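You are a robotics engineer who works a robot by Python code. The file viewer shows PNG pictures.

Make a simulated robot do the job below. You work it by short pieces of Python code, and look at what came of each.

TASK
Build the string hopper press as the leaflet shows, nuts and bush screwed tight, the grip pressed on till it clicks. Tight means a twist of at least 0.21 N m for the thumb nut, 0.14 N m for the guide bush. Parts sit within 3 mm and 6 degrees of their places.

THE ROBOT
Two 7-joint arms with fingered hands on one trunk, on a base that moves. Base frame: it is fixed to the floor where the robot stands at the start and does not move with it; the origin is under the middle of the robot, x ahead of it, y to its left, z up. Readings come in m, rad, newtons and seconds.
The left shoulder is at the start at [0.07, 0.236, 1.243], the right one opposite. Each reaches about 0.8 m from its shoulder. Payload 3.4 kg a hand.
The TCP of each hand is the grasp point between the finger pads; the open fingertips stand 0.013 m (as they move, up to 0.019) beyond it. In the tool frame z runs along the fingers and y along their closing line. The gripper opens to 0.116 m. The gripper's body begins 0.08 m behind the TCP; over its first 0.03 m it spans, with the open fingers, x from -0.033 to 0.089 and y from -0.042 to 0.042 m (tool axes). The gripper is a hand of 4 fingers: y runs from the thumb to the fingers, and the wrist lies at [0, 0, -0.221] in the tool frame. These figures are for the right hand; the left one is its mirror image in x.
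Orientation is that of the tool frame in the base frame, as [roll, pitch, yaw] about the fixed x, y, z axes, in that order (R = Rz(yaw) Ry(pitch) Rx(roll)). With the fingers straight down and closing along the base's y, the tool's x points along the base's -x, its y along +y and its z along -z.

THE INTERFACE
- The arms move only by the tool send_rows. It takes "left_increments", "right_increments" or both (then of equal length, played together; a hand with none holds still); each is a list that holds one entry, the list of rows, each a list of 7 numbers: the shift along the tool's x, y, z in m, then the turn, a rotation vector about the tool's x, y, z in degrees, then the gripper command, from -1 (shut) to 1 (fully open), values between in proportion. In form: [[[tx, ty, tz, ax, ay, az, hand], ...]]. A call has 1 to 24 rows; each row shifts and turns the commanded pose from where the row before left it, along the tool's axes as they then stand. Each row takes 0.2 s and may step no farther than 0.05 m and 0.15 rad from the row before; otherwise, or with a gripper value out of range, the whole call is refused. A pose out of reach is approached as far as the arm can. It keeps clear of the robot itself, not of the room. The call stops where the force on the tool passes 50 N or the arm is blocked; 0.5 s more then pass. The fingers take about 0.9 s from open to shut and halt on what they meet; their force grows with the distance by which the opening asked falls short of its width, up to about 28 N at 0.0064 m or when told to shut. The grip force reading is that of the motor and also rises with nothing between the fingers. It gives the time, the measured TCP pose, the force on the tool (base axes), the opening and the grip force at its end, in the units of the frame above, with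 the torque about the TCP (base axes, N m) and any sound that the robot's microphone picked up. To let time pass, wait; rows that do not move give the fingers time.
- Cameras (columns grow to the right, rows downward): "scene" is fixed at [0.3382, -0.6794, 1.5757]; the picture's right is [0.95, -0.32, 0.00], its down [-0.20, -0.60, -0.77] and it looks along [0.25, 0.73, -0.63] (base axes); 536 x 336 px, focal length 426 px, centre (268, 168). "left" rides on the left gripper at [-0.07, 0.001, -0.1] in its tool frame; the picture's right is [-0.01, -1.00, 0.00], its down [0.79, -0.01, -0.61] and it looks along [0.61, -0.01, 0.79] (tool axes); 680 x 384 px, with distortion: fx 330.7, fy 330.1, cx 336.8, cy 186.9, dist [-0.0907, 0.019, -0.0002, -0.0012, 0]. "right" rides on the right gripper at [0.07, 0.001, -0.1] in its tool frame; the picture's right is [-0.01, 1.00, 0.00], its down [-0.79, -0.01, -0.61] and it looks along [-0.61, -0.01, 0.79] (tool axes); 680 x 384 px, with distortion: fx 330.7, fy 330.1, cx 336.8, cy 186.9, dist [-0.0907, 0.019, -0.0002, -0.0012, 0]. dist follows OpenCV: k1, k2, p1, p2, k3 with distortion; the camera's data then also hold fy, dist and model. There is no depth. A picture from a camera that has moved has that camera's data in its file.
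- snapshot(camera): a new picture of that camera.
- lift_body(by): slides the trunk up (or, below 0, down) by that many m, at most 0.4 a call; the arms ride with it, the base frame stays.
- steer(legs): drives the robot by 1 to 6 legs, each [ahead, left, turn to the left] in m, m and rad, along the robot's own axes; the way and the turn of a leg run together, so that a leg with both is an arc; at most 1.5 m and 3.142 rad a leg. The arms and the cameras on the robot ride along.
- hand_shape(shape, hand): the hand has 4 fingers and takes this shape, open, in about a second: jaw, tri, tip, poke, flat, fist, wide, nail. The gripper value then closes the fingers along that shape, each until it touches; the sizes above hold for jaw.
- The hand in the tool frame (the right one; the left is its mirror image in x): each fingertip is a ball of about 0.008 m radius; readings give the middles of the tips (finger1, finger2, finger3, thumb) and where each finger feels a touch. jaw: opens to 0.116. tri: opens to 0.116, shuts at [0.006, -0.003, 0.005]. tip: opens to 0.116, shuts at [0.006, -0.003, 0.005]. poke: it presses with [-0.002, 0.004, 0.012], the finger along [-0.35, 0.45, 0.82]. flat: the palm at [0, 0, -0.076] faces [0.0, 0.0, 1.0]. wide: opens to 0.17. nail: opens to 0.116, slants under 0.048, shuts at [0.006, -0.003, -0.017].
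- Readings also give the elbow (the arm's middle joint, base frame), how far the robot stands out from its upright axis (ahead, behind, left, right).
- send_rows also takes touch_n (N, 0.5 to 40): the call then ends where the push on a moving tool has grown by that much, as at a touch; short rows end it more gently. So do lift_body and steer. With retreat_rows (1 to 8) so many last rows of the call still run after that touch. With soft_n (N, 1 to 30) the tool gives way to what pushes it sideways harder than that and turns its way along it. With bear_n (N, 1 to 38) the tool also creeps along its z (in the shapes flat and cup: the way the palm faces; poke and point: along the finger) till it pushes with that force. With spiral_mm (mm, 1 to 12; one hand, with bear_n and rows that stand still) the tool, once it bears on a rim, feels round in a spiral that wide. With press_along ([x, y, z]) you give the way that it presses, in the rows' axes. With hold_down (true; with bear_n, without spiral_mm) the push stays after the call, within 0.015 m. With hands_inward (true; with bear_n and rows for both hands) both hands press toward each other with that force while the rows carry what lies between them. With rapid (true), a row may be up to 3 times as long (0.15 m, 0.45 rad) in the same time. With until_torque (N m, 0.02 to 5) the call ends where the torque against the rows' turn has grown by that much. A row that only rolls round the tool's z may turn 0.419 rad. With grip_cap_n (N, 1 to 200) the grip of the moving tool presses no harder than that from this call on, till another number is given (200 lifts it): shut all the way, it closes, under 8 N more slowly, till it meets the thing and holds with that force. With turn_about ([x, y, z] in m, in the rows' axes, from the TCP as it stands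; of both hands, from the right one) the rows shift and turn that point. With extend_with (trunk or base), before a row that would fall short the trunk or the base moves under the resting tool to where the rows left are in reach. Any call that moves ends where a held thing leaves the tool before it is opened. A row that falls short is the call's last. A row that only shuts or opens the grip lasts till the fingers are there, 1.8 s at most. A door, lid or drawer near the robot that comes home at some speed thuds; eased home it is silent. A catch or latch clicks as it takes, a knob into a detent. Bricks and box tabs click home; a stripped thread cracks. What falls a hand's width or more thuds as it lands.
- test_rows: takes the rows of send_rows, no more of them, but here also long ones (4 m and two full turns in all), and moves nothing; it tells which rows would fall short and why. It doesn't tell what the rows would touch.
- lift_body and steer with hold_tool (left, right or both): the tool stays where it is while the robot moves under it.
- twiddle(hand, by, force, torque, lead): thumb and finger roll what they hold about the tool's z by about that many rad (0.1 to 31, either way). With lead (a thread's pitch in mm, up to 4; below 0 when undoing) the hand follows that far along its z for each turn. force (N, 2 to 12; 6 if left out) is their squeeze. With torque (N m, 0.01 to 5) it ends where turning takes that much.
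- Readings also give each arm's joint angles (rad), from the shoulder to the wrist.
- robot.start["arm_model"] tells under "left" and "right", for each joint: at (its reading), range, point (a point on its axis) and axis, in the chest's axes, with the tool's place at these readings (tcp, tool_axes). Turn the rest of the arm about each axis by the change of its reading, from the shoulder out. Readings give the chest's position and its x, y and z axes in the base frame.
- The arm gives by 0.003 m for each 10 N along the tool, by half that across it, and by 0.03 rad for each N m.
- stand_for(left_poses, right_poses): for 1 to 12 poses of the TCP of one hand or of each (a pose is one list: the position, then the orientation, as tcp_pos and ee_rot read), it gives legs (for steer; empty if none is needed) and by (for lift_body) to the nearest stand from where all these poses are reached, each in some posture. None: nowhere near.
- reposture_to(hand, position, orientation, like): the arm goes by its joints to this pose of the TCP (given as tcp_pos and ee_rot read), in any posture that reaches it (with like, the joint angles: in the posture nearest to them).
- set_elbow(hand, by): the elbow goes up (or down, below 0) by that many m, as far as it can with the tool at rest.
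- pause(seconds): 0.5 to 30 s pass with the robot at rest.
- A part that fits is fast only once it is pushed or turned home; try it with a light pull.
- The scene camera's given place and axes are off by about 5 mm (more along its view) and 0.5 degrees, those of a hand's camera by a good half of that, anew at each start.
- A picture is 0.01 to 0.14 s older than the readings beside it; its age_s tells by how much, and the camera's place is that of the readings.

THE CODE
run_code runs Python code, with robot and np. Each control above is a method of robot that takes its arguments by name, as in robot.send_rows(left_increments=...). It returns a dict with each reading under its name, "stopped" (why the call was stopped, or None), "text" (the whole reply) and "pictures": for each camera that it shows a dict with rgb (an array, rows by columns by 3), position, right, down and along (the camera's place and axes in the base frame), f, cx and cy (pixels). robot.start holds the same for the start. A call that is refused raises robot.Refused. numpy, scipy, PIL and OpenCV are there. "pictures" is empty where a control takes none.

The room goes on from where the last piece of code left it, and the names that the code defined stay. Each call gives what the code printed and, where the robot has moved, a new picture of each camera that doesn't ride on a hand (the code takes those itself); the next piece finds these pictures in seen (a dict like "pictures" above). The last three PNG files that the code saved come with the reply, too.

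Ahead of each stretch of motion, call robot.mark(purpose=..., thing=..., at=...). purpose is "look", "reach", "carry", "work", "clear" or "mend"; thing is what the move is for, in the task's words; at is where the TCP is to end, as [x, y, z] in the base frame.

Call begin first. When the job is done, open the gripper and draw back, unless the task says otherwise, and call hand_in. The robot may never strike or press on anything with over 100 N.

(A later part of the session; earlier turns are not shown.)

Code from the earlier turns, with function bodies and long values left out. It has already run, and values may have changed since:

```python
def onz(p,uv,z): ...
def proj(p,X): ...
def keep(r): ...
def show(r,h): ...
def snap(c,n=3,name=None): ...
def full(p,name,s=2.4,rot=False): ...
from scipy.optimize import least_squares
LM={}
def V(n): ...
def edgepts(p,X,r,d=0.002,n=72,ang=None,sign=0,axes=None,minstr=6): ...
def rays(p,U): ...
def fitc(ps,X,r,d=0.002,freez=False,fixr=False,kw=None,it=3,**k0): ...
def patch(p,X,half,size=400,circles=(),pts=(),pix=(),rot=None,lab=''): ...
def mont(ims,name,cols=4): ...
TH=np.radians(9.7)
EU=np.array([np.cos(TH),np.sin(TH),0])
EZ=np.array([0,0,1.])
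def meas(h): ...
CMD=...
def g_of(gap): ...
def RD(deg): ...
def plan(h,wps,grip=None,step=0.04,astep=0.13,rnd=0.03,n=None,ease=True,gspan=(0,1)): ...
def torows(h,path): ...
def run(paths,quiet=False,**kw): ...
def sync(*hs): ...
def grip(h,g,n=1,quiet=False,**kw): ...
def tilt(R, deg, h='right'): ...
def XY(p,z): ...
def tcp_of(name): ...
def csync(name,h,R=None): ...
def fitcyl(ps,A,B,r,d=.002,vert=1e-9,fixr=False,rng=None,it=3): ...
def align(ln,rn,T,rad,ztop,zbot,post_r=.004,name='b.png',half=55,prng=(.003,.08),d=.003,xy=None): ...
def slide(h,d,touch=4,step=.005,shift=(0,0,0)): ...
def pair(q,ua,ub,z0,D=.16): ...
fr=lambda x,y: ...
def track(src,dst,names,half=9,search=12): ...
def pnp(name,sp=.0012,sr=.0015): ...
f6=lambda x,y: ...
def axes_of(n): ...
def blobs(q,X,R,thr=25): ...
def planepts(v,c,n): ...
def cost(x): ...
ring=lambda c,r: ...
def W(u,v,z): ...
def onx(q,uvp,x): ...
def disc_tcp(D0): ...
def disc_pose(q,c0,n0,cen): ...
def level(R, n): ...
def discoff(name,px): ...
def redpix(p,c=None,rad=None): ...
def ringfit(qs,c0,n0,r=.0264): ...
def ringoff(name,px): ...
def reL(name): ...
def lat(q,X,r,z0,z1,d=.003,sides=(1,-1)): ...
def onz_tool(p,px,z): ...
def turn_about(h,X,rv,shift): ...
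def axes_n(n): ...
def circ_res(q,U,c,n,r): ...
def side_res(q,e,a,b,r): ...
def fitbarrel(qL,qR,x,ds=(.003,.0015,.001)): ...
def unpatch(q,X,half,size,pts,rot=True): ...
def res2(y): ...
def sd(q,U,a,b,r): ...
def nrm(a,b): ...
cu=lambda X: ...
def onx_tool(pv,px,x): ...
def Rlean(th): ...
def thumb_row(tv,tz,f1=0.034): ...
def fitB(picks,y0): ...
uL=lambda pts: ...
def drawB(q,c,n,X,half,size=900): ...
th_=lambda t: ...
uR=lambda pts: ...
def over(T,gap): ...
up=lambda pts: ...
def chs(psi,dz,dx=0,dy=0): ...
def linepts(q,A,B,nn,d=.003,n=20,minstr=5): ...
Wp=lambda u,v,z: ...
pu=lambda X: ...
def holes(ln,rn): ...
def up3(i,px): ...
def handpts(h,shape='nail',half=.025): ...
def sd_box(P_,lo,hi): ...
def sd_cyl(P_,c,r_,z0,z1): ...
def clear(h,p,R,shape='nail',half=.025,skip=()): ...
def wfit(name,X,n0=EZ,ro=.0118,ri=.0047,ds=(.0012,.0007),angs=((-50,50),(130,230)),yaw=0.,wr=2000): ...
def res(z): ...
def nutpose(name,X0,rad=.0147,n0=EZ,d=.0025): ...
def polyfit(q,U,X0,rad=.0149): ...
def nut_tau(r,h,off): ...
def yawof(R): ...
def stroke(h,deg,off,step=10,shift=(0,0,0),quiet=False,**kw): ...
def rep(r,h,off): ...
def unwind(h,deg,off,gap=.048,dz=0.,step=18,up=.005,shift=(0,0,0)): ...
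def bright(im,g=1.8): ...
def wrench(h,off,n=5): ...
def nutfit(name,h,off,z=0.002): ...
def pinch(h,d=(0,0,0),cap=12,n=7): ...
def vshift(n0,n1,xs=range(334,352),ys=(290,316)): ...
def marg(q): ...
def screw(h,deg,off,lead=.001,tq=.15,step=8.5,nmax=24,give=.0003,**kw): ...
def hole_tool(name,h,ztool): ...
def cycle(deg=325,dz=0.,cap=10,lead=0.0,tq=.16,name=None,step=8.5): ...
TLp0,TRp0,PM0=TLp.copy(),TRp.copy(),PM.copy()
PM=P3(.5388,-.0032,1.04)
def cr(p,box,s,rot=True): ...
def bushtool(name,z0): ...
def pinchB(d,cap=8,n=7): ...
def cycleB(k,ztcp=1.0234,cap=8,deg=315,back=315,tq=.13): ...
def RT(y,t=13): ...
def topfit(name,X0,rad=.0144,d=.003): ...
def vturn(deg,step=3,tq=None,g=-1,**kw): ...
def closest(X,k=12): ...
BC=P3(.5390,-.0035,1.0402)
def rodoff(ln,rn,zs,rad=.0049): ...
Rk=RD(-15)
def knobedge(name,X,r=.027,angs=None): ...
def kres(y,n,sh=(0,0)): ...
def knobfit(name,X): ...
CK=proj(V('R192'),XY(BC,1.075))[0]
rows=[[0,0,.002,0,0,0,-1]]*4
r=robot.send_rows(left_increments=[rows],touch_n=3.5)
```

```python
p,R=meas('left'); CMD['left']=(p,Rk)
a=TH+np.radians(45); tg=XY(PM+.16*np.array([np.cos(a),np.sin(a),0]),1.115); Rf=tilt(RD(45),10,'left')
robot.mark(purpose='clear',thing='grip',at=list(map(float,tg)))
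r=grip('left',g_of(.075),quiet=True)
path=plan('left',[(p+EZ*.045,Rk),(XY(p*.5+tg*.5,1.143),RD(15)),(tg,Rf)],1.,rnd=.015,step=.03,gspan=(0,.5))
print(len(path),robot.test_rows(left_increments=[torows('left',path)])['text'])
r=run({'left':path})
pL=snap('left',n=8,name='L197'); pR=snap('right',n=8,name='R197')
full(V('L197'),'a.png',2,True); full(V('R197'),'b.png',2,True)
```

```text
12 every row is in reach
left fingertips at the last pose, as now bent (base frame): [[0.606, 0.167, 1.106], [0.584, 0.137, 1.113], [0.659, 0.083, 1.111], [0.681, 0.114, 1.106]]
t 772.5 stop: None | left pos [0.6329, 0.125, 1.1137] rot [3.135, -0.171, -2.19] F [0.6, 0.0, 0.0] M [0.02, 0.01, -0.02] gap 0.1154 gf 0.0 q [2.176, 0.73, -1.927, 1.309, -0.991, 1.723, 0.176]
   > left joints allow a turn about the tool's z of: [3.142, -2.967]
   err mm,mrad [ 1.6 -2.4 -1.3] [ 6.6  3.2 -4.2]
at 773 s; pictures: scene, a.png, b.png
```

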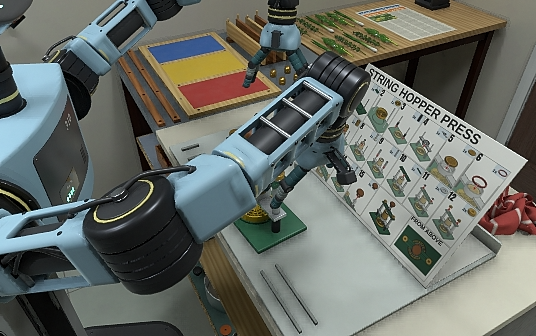

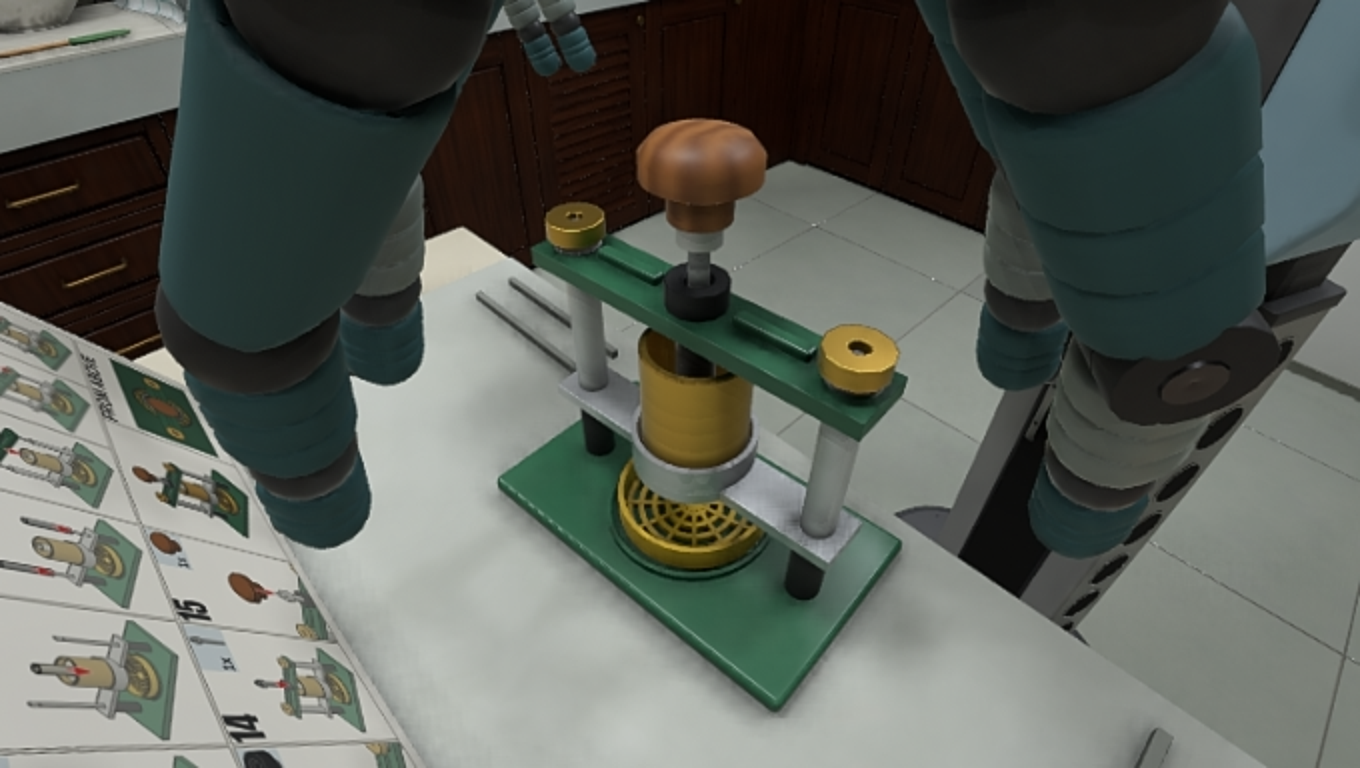

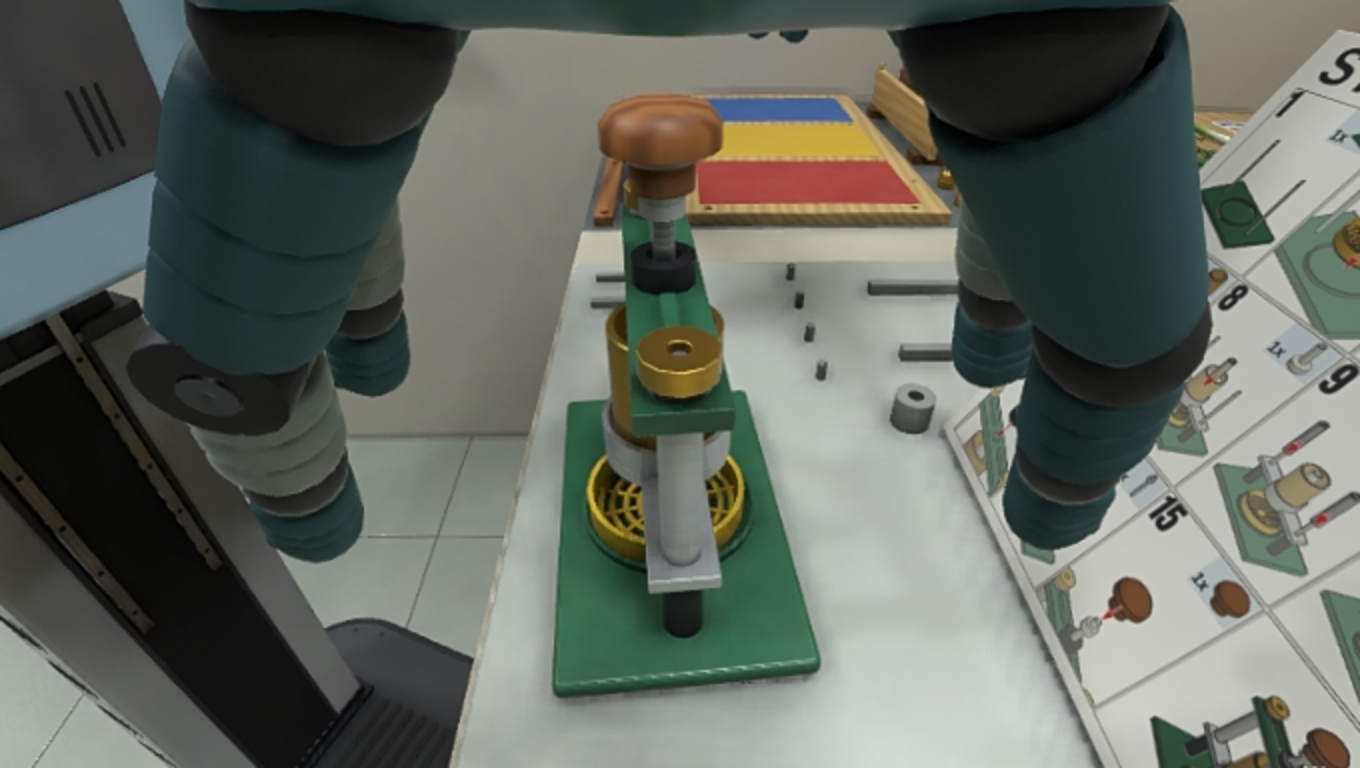

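```python
print({k:LM[k] for k in ('mat c','mat2','ring','barrel top','base FL','base FR','base BL','base BR')})
Xm=XY(PM,.89)
mont([bright(patch(V('L197'),Xm,60,800),1.5),bright(patch(V('R197'),Xm,60,800),1.5),bright(patch(V('R136'),XY(PM0,.89),60,800),1.5),bright(patch(V('L136'),XY(PM0,.89),60,800),1.5)],'a.png',2)
mont([bright(patch(V('L197'),XY(PM,1.0),65,900),1.7),bright(patch(V('L197'),XY(PM,1.07),60,900),1.7)],'b.png',2)
```

```text
{'mat c': array([ 0.6234, -0.2569,  0.867 ]), 'mat2': array([ 0.5436, -0.0026,  0.8812]), 'ring': array([ 0.6806, -0.0484,  0.8661]), 'barrel top': array([ 0.696 , -0.1349,  0.9264]), 'base FL': array([0.466 , 0.094 , 0.8747]), 'base FR': array([ 0.5018, -0.1202,  0.8753]), 'base BL': array([0.5903, 0.1152, 0.8753]), 'base BR': array([ 0.6254, -0.0988,  0.8738])}
at 773 s; pictures: a.png, b.png
```

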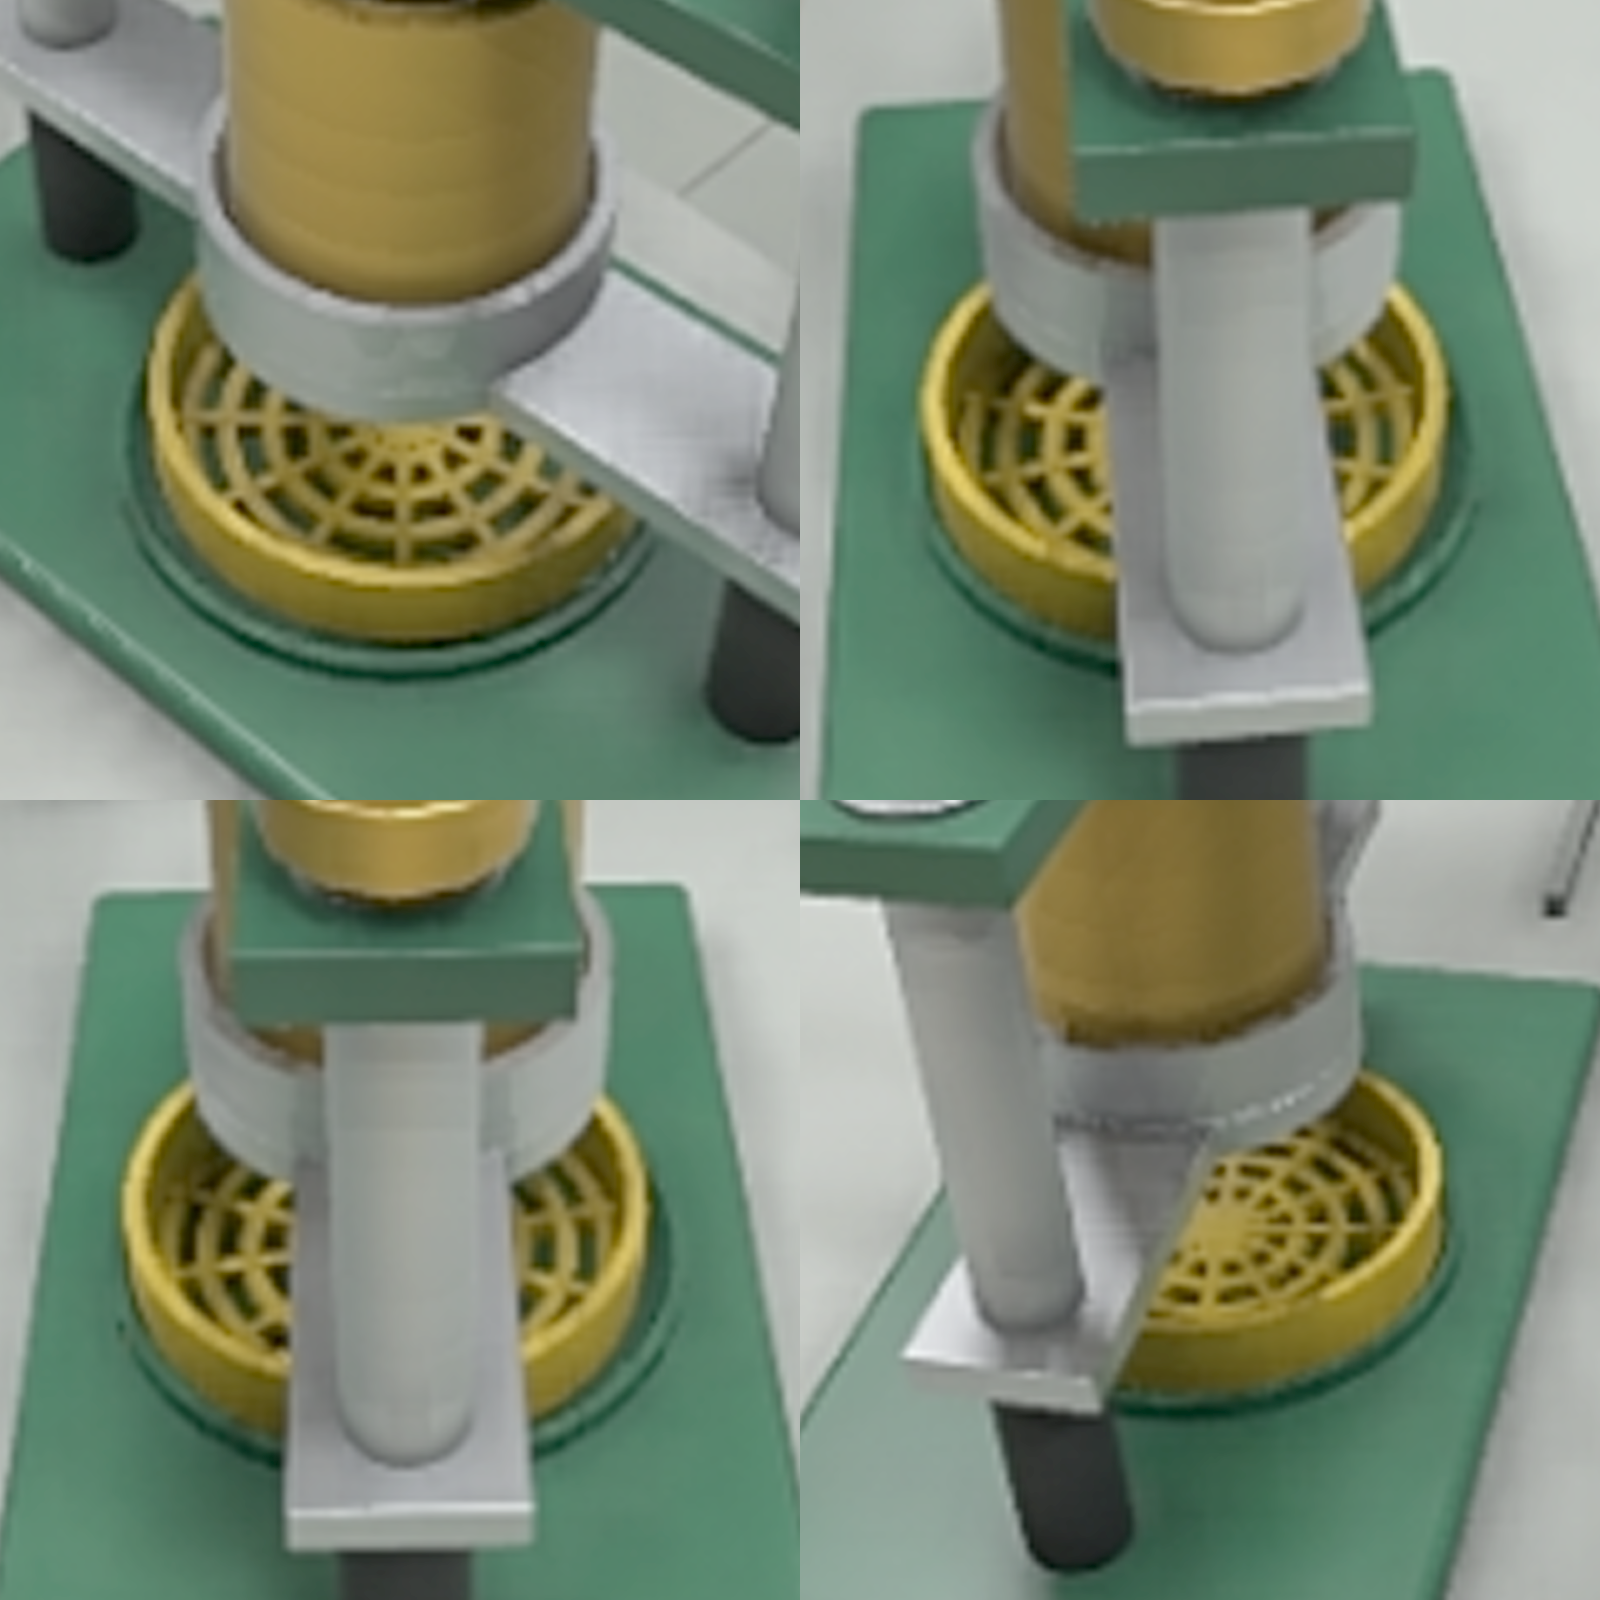

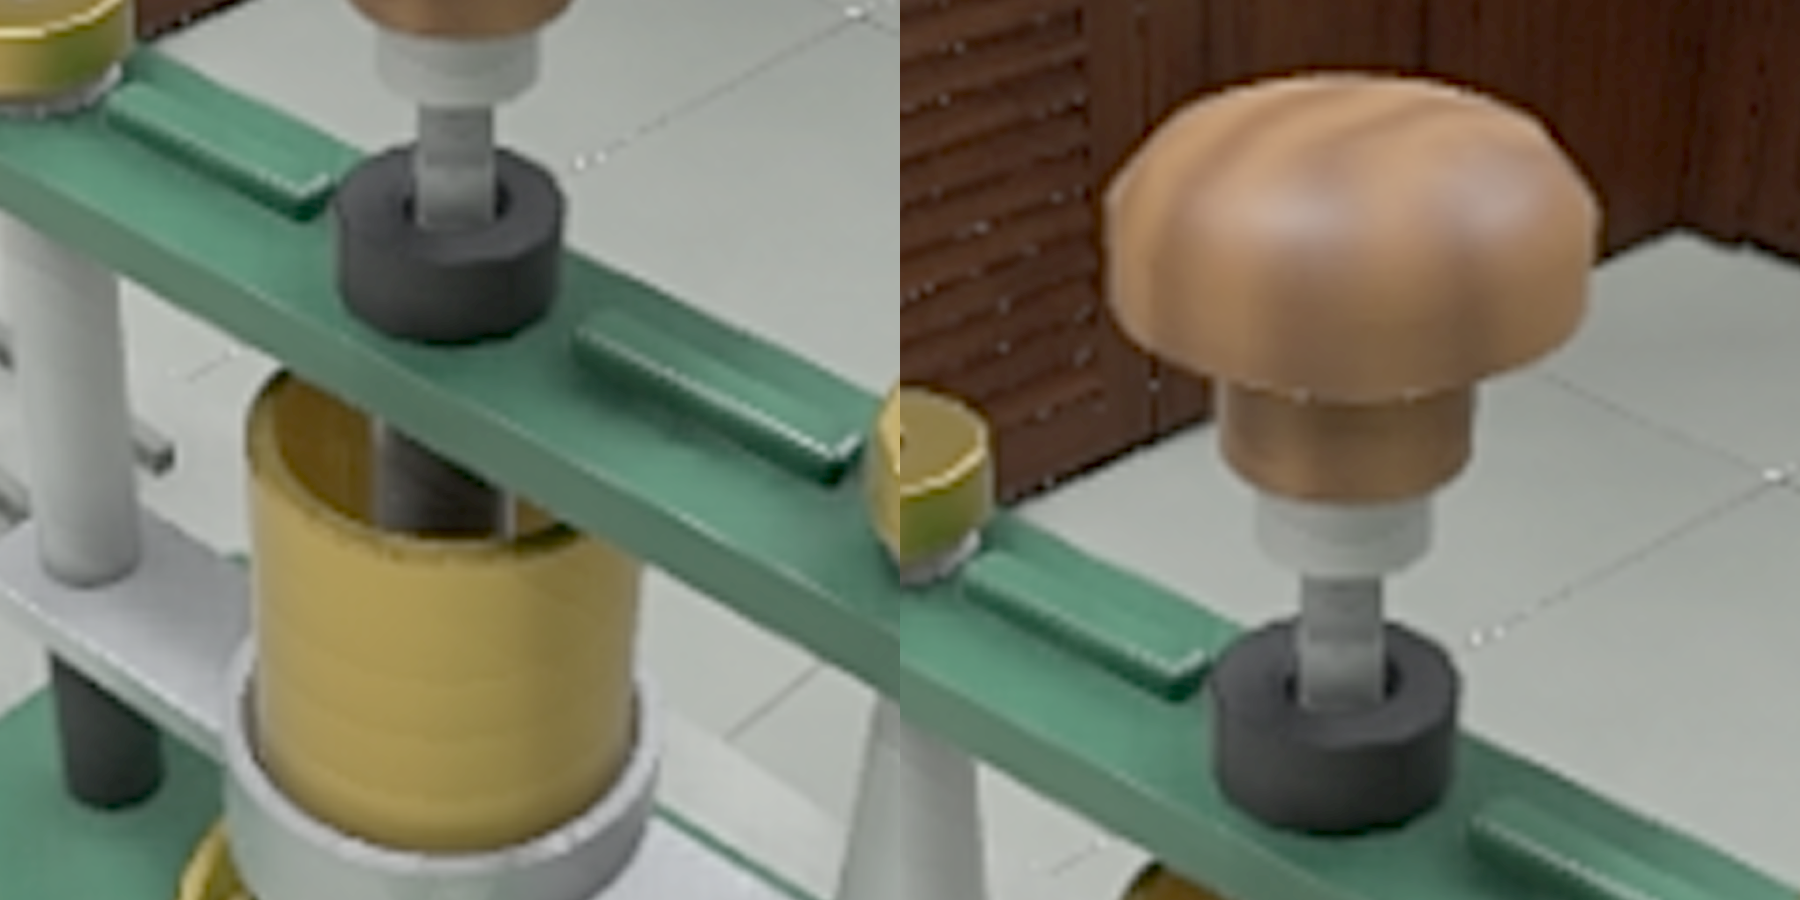

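```python
qL,qR=V('L197'),V('R197')
def upts(q,X,half,size,pts): return unpatch(q,X,half,size,pts,rot=True)
# outer outline of the mat's rim and foot of the ring, in both views
def circfit(q,X,r,ang,d=.0015,sign=0):
    E=np.vstack([edgepts(q,X,r,d,n=24,ang=a,sign=sign) for a in ang]); P_=np.array([onz(q,e,X[2]) for e in E])
    s=least_squares(lambda y:np.linalg.norm(P_[:,:2]-y[:2],axis=1)-y[2],np.r_[X[:2],r],loss='cauchy',f_scale=.0003,x_scale=.001); return np.r_[s.x[:2],X[2],s.x[2]],E
res={}
for nm,q,ang in (('L',qL,[(-70,75)]),('R',qR,[(-55,35),(165,250)])):
    ring,E1=circfit(q,XY(PM,.8753),.0445,ang,d=.003); ring,E1=circfit(q,ring[:3],ring[3],ang,d=.0012)
    mat,E2=circfit(q,XY(PM-EU*.002,.8895),.0395,ang,d=.002); mat,E2=circfit(q,mat[:3],mat[3],ang,d=.001)
    print(nm,'ring',ring.round(4),'mat',mat.round(4),'offset mm',((mat-ring)[:2]*1000).round(1)); res[nm]=(ring,mat,E1,E2)
bt,E,e=fitc([qL,qR],XY(PM,1.0045),.029,d=.002,freez=True,n=96); print('barrel top',bt.round(4),e)
print('neck',lat(qR,BC,.014,1.073,1.080,d=.003),lat(qL,BC,.014,1.072,1.078,d=.003),'bush',lat(qR,BC,.0145,1.030,1.038,d=.003),lat(qL,BC,.0145,1.030,1.038,d=.003))
mont([bright(patch(q,Xm,60,800,circles=[res[k][0],res[k][1]],pix=np.vstack(res[k][2:])),1.5) for k,q in (('L',qL),('R',qR))],'a.png',2)
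```

```text
L ring [ 0.5402 -0.0042  0.8753  0.0425] mat [ 0.5381 -0.0027  0.8895  0.039 ] offset mm [-2.2  1.4]
R ring [ 0.5375 -0.0058  0.8753  0.0438] mat [ 0.5361 -0.0028  0.8895  0.0398] offset mm [-1.4  3. ]
barrel top [ 0.5382 -0.0032  1.0038  0.0285] 0.4105095418189018
neck (np.float64(1.2), np.float64(14.53), array([-0.98, -0.18,  0.  ])) (np.float64(0.39), np.float64(13.96), array([ 0.8, -0.6,  0. ])) bush (np.float64(-0.28), np.float64(15.23), array([-0.98, -0.18,  0.  ])) (np.float64(0.45), np.float64(14.43), array([ 0.8, -0.6,  0. ]))
at 773 s; pictures: a.png
```

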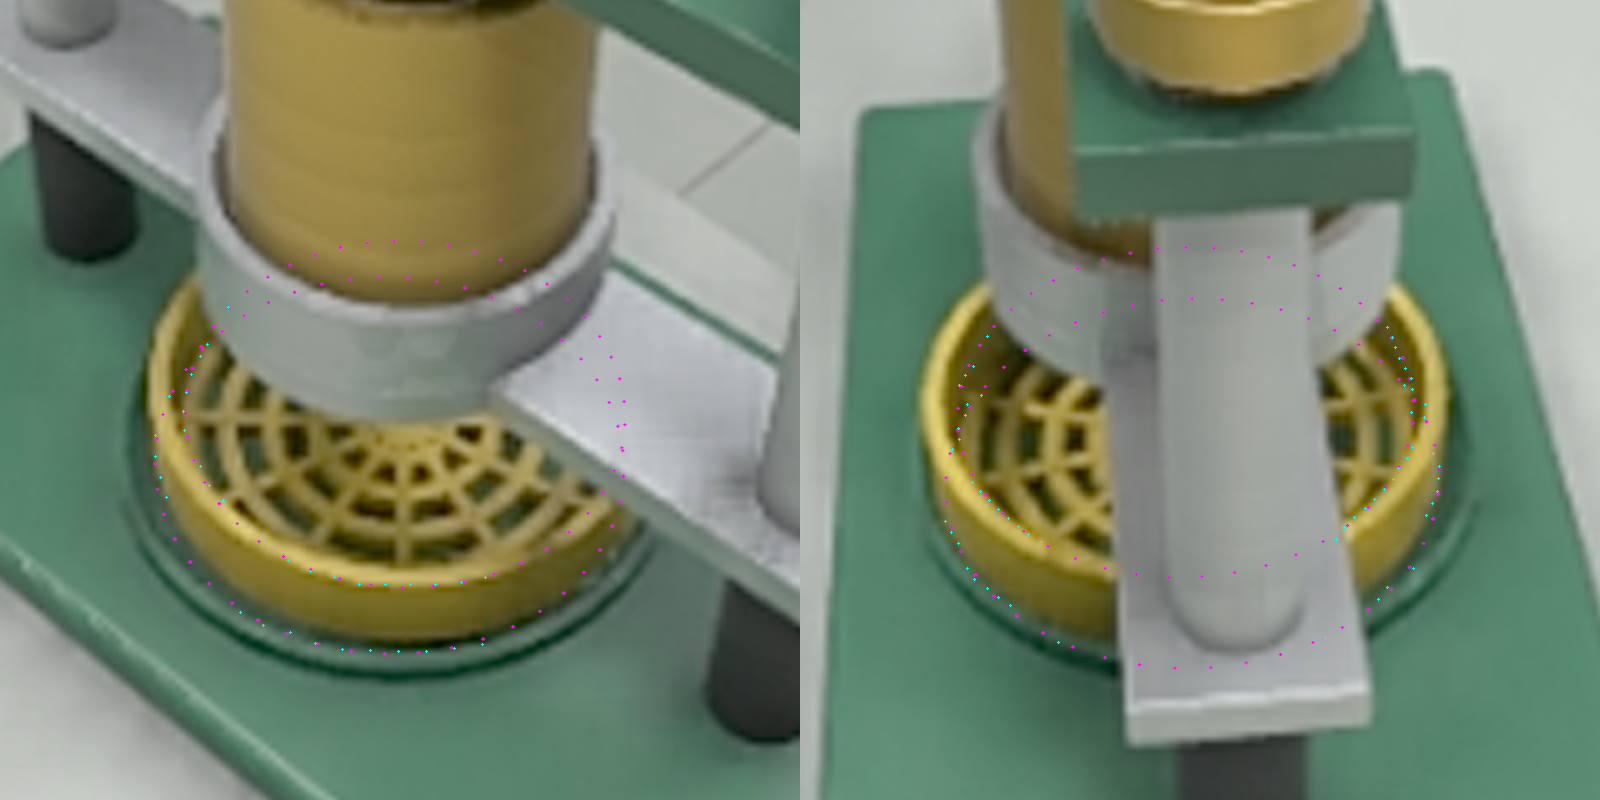

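```python
def pickfit(q,pts,z,X,rfix=None):
    U=unpatch(q,X,60,800,pts,rot=True); P_=np.array([onz(q,u,z) for u in U])
    s=least_squares(lambda y:np.r_[np.linalg.norm(P_[:,:2]-y[:2],axis=1)-y[2],0 if rfix is None else (y[2]-rfix)*100],np.r_[PM[:2],.045],x_scale=.001); return np.r_[s.x[:2],z,s.x[2]]
for zr in (.887,.8885,.890):
    out=[]
    for nm,q,ang in (('L',qL,[(-60,85)]),('R',qR,[(-55,45),(160,245)])):
        X0=XY(PM-EU*.002,zr)
        mat,E2=circfit(q,X0,.0445,ang,d=.002,sign=-1); mat,E2=circfit(q,mat[:3],mat[3],ang,d=.001,sign=-1)
        ring,E1=circfit(q,XY(PM,.8753),.0503,[(-10,100)] if nm=='L' else [(-55,-5),(195,245)],d=.0015,sign=1)
        res[nm]=(ring,mat,E1,E2); print(zr,nm,'ring',ring.round(4),'mat',mat.round(4),'offset mm',((mat-ring)[:2]*1000).round(1))
hub=onz(qL,unpatch(qL,Xm,60,800,[(408,438)],rot=True)[0],.878); print('hub',hub.round(4))
mont([bright(patch(q,Xm,60,800,circles=[res[k][0],res[k][1]],pix=np.vstack(res[k][2:])),1.5) for k,q in (('L',qL),('R',qR))],'a.png',2)
```

```text
0.887 L ring [ 0.5315 -0.0078  0.8753  0.0576] mat [ 0.5379 -0.0031  0.887   0.0445] offset mm [6.5 4.7]
0.887 R ring [ 0.5377 -0.0014  0.8753  0.0515] mat [ 0.5368 -0.0047  0.887   0.0448] offset mm [-0.9 -3.3]
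0.8885 L ring [ 0.5315 -0.0078  0.8753  0.0576] mat [ 0.5387 -0.0021  0.8885  0.0443] offset mm [7.2 5.7]
0.8885 R ring [ 0.5377 -0.0014  0.8753  0.0515] mat [ 0.5377 -0.0039  0.8885  0.0442] offset mm [-0.  -2.4]
0.89 L ring [ 0.5315 -0.0078  0.8753  0.0576] mat [ 0.5376 -0.0025  0.89    0.0428] offset mm [6.1 5.3]
0.89 R ring [ 0.5377 -0.0014  0.8753  0.0515] mat [0.5352 0.0012 0.89   0.0459] offset mm [-2.5  2.6]
hub [ 0.5369 -0.0029  0.878 ]
at 773 s; pictures: a.png
```

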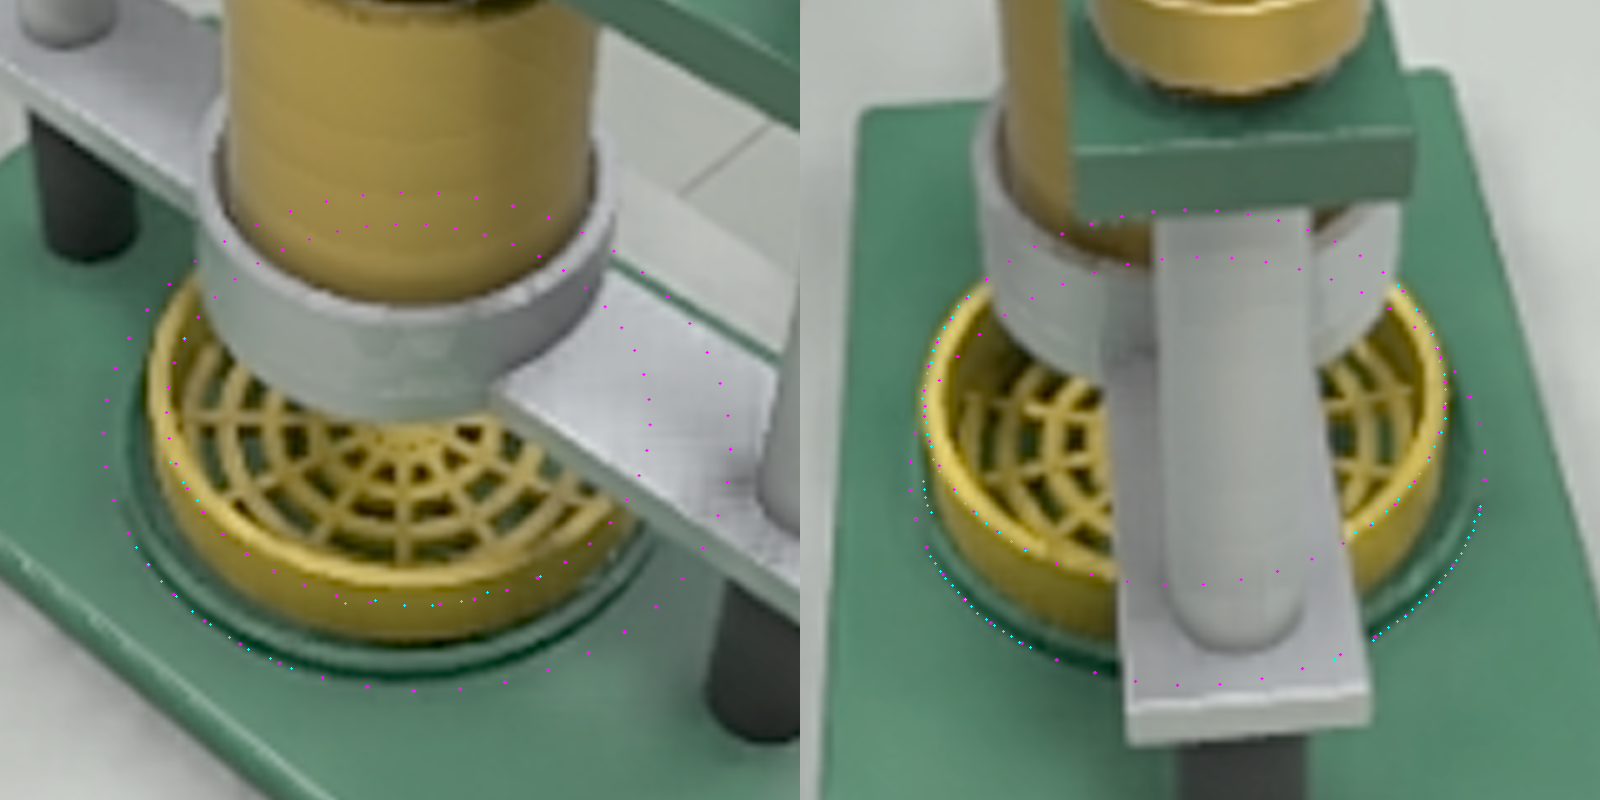

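```python
def side(q,pts,z):
    U=unpatch(q,Xm,60,800,pts,rot=True); D=rays(q,U); o=q['position']; nn=np.cross(EZ,PM-o); nn/=np.linalg.norm(nn)
    P_=np.array([onz(q,u,z) for u in U]); s=(P_-PM)@nn; return (s.mean()*1000).round(1),(abs(s[0]-s[1])*500).round(1),nn.round(2)
print('mat',side(qR,[(120,410),(648,385)],.892),'ring',side(qR,[(118,480),(679,465)],.8765))
cs=[onz(qR,(680-x/2,384-y/2),.875) for x,y in ((568,402),(745,392),(821,660),(553,684))]; cb=np.mean(cs,0); print('base centre',cb.round(4),((cb-PM)@np.array([-.98,-.18,0])*1000).round(1))
im=qR['acc']; c=proj(qR,XY(PM,.892))[0]; r0=int(round(c[1])); Y=(im[r0-1:r0+2,:,0]-im[r0-1:r0+2,:,2]).mean(0); xs=np.where(Y[280:420]>50)[0]+280; print(xs.min(),xs.max())
def sub(i,j,th=45): return i+(th-Y[i])/(Y[j]-Y[i])*(j-i)
ua,ub=sub(xs.min()-1,xs.min()),sub(xs.max()+1,xs.max()); P_=np.array([onz(qR,(u,r0),.892) for u in (ua,ub)]); s=(P_-PM)@np.array([-.98,-.18,0]); print('mat by threshold',(s.mean()*1000).round(1),(abs(s[0]-s[1])*500).round(1))
```

```text
mat (np.float64(2.6), np.float64(46.0), array([-0.98, -0.18,  0.  ])) ring (np.float64(0.5), np.float64(49.7), array([-0.98, -0.18,  0.  ]))
base centre [ 0.5371 -0.0018  0.875 ] 1.4
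308 386
mat by threshold 2.8 45.8
at 773 s; pictures: none, as the robot has not moved
```

Request:
hand_in()

```text
Handed in.
```

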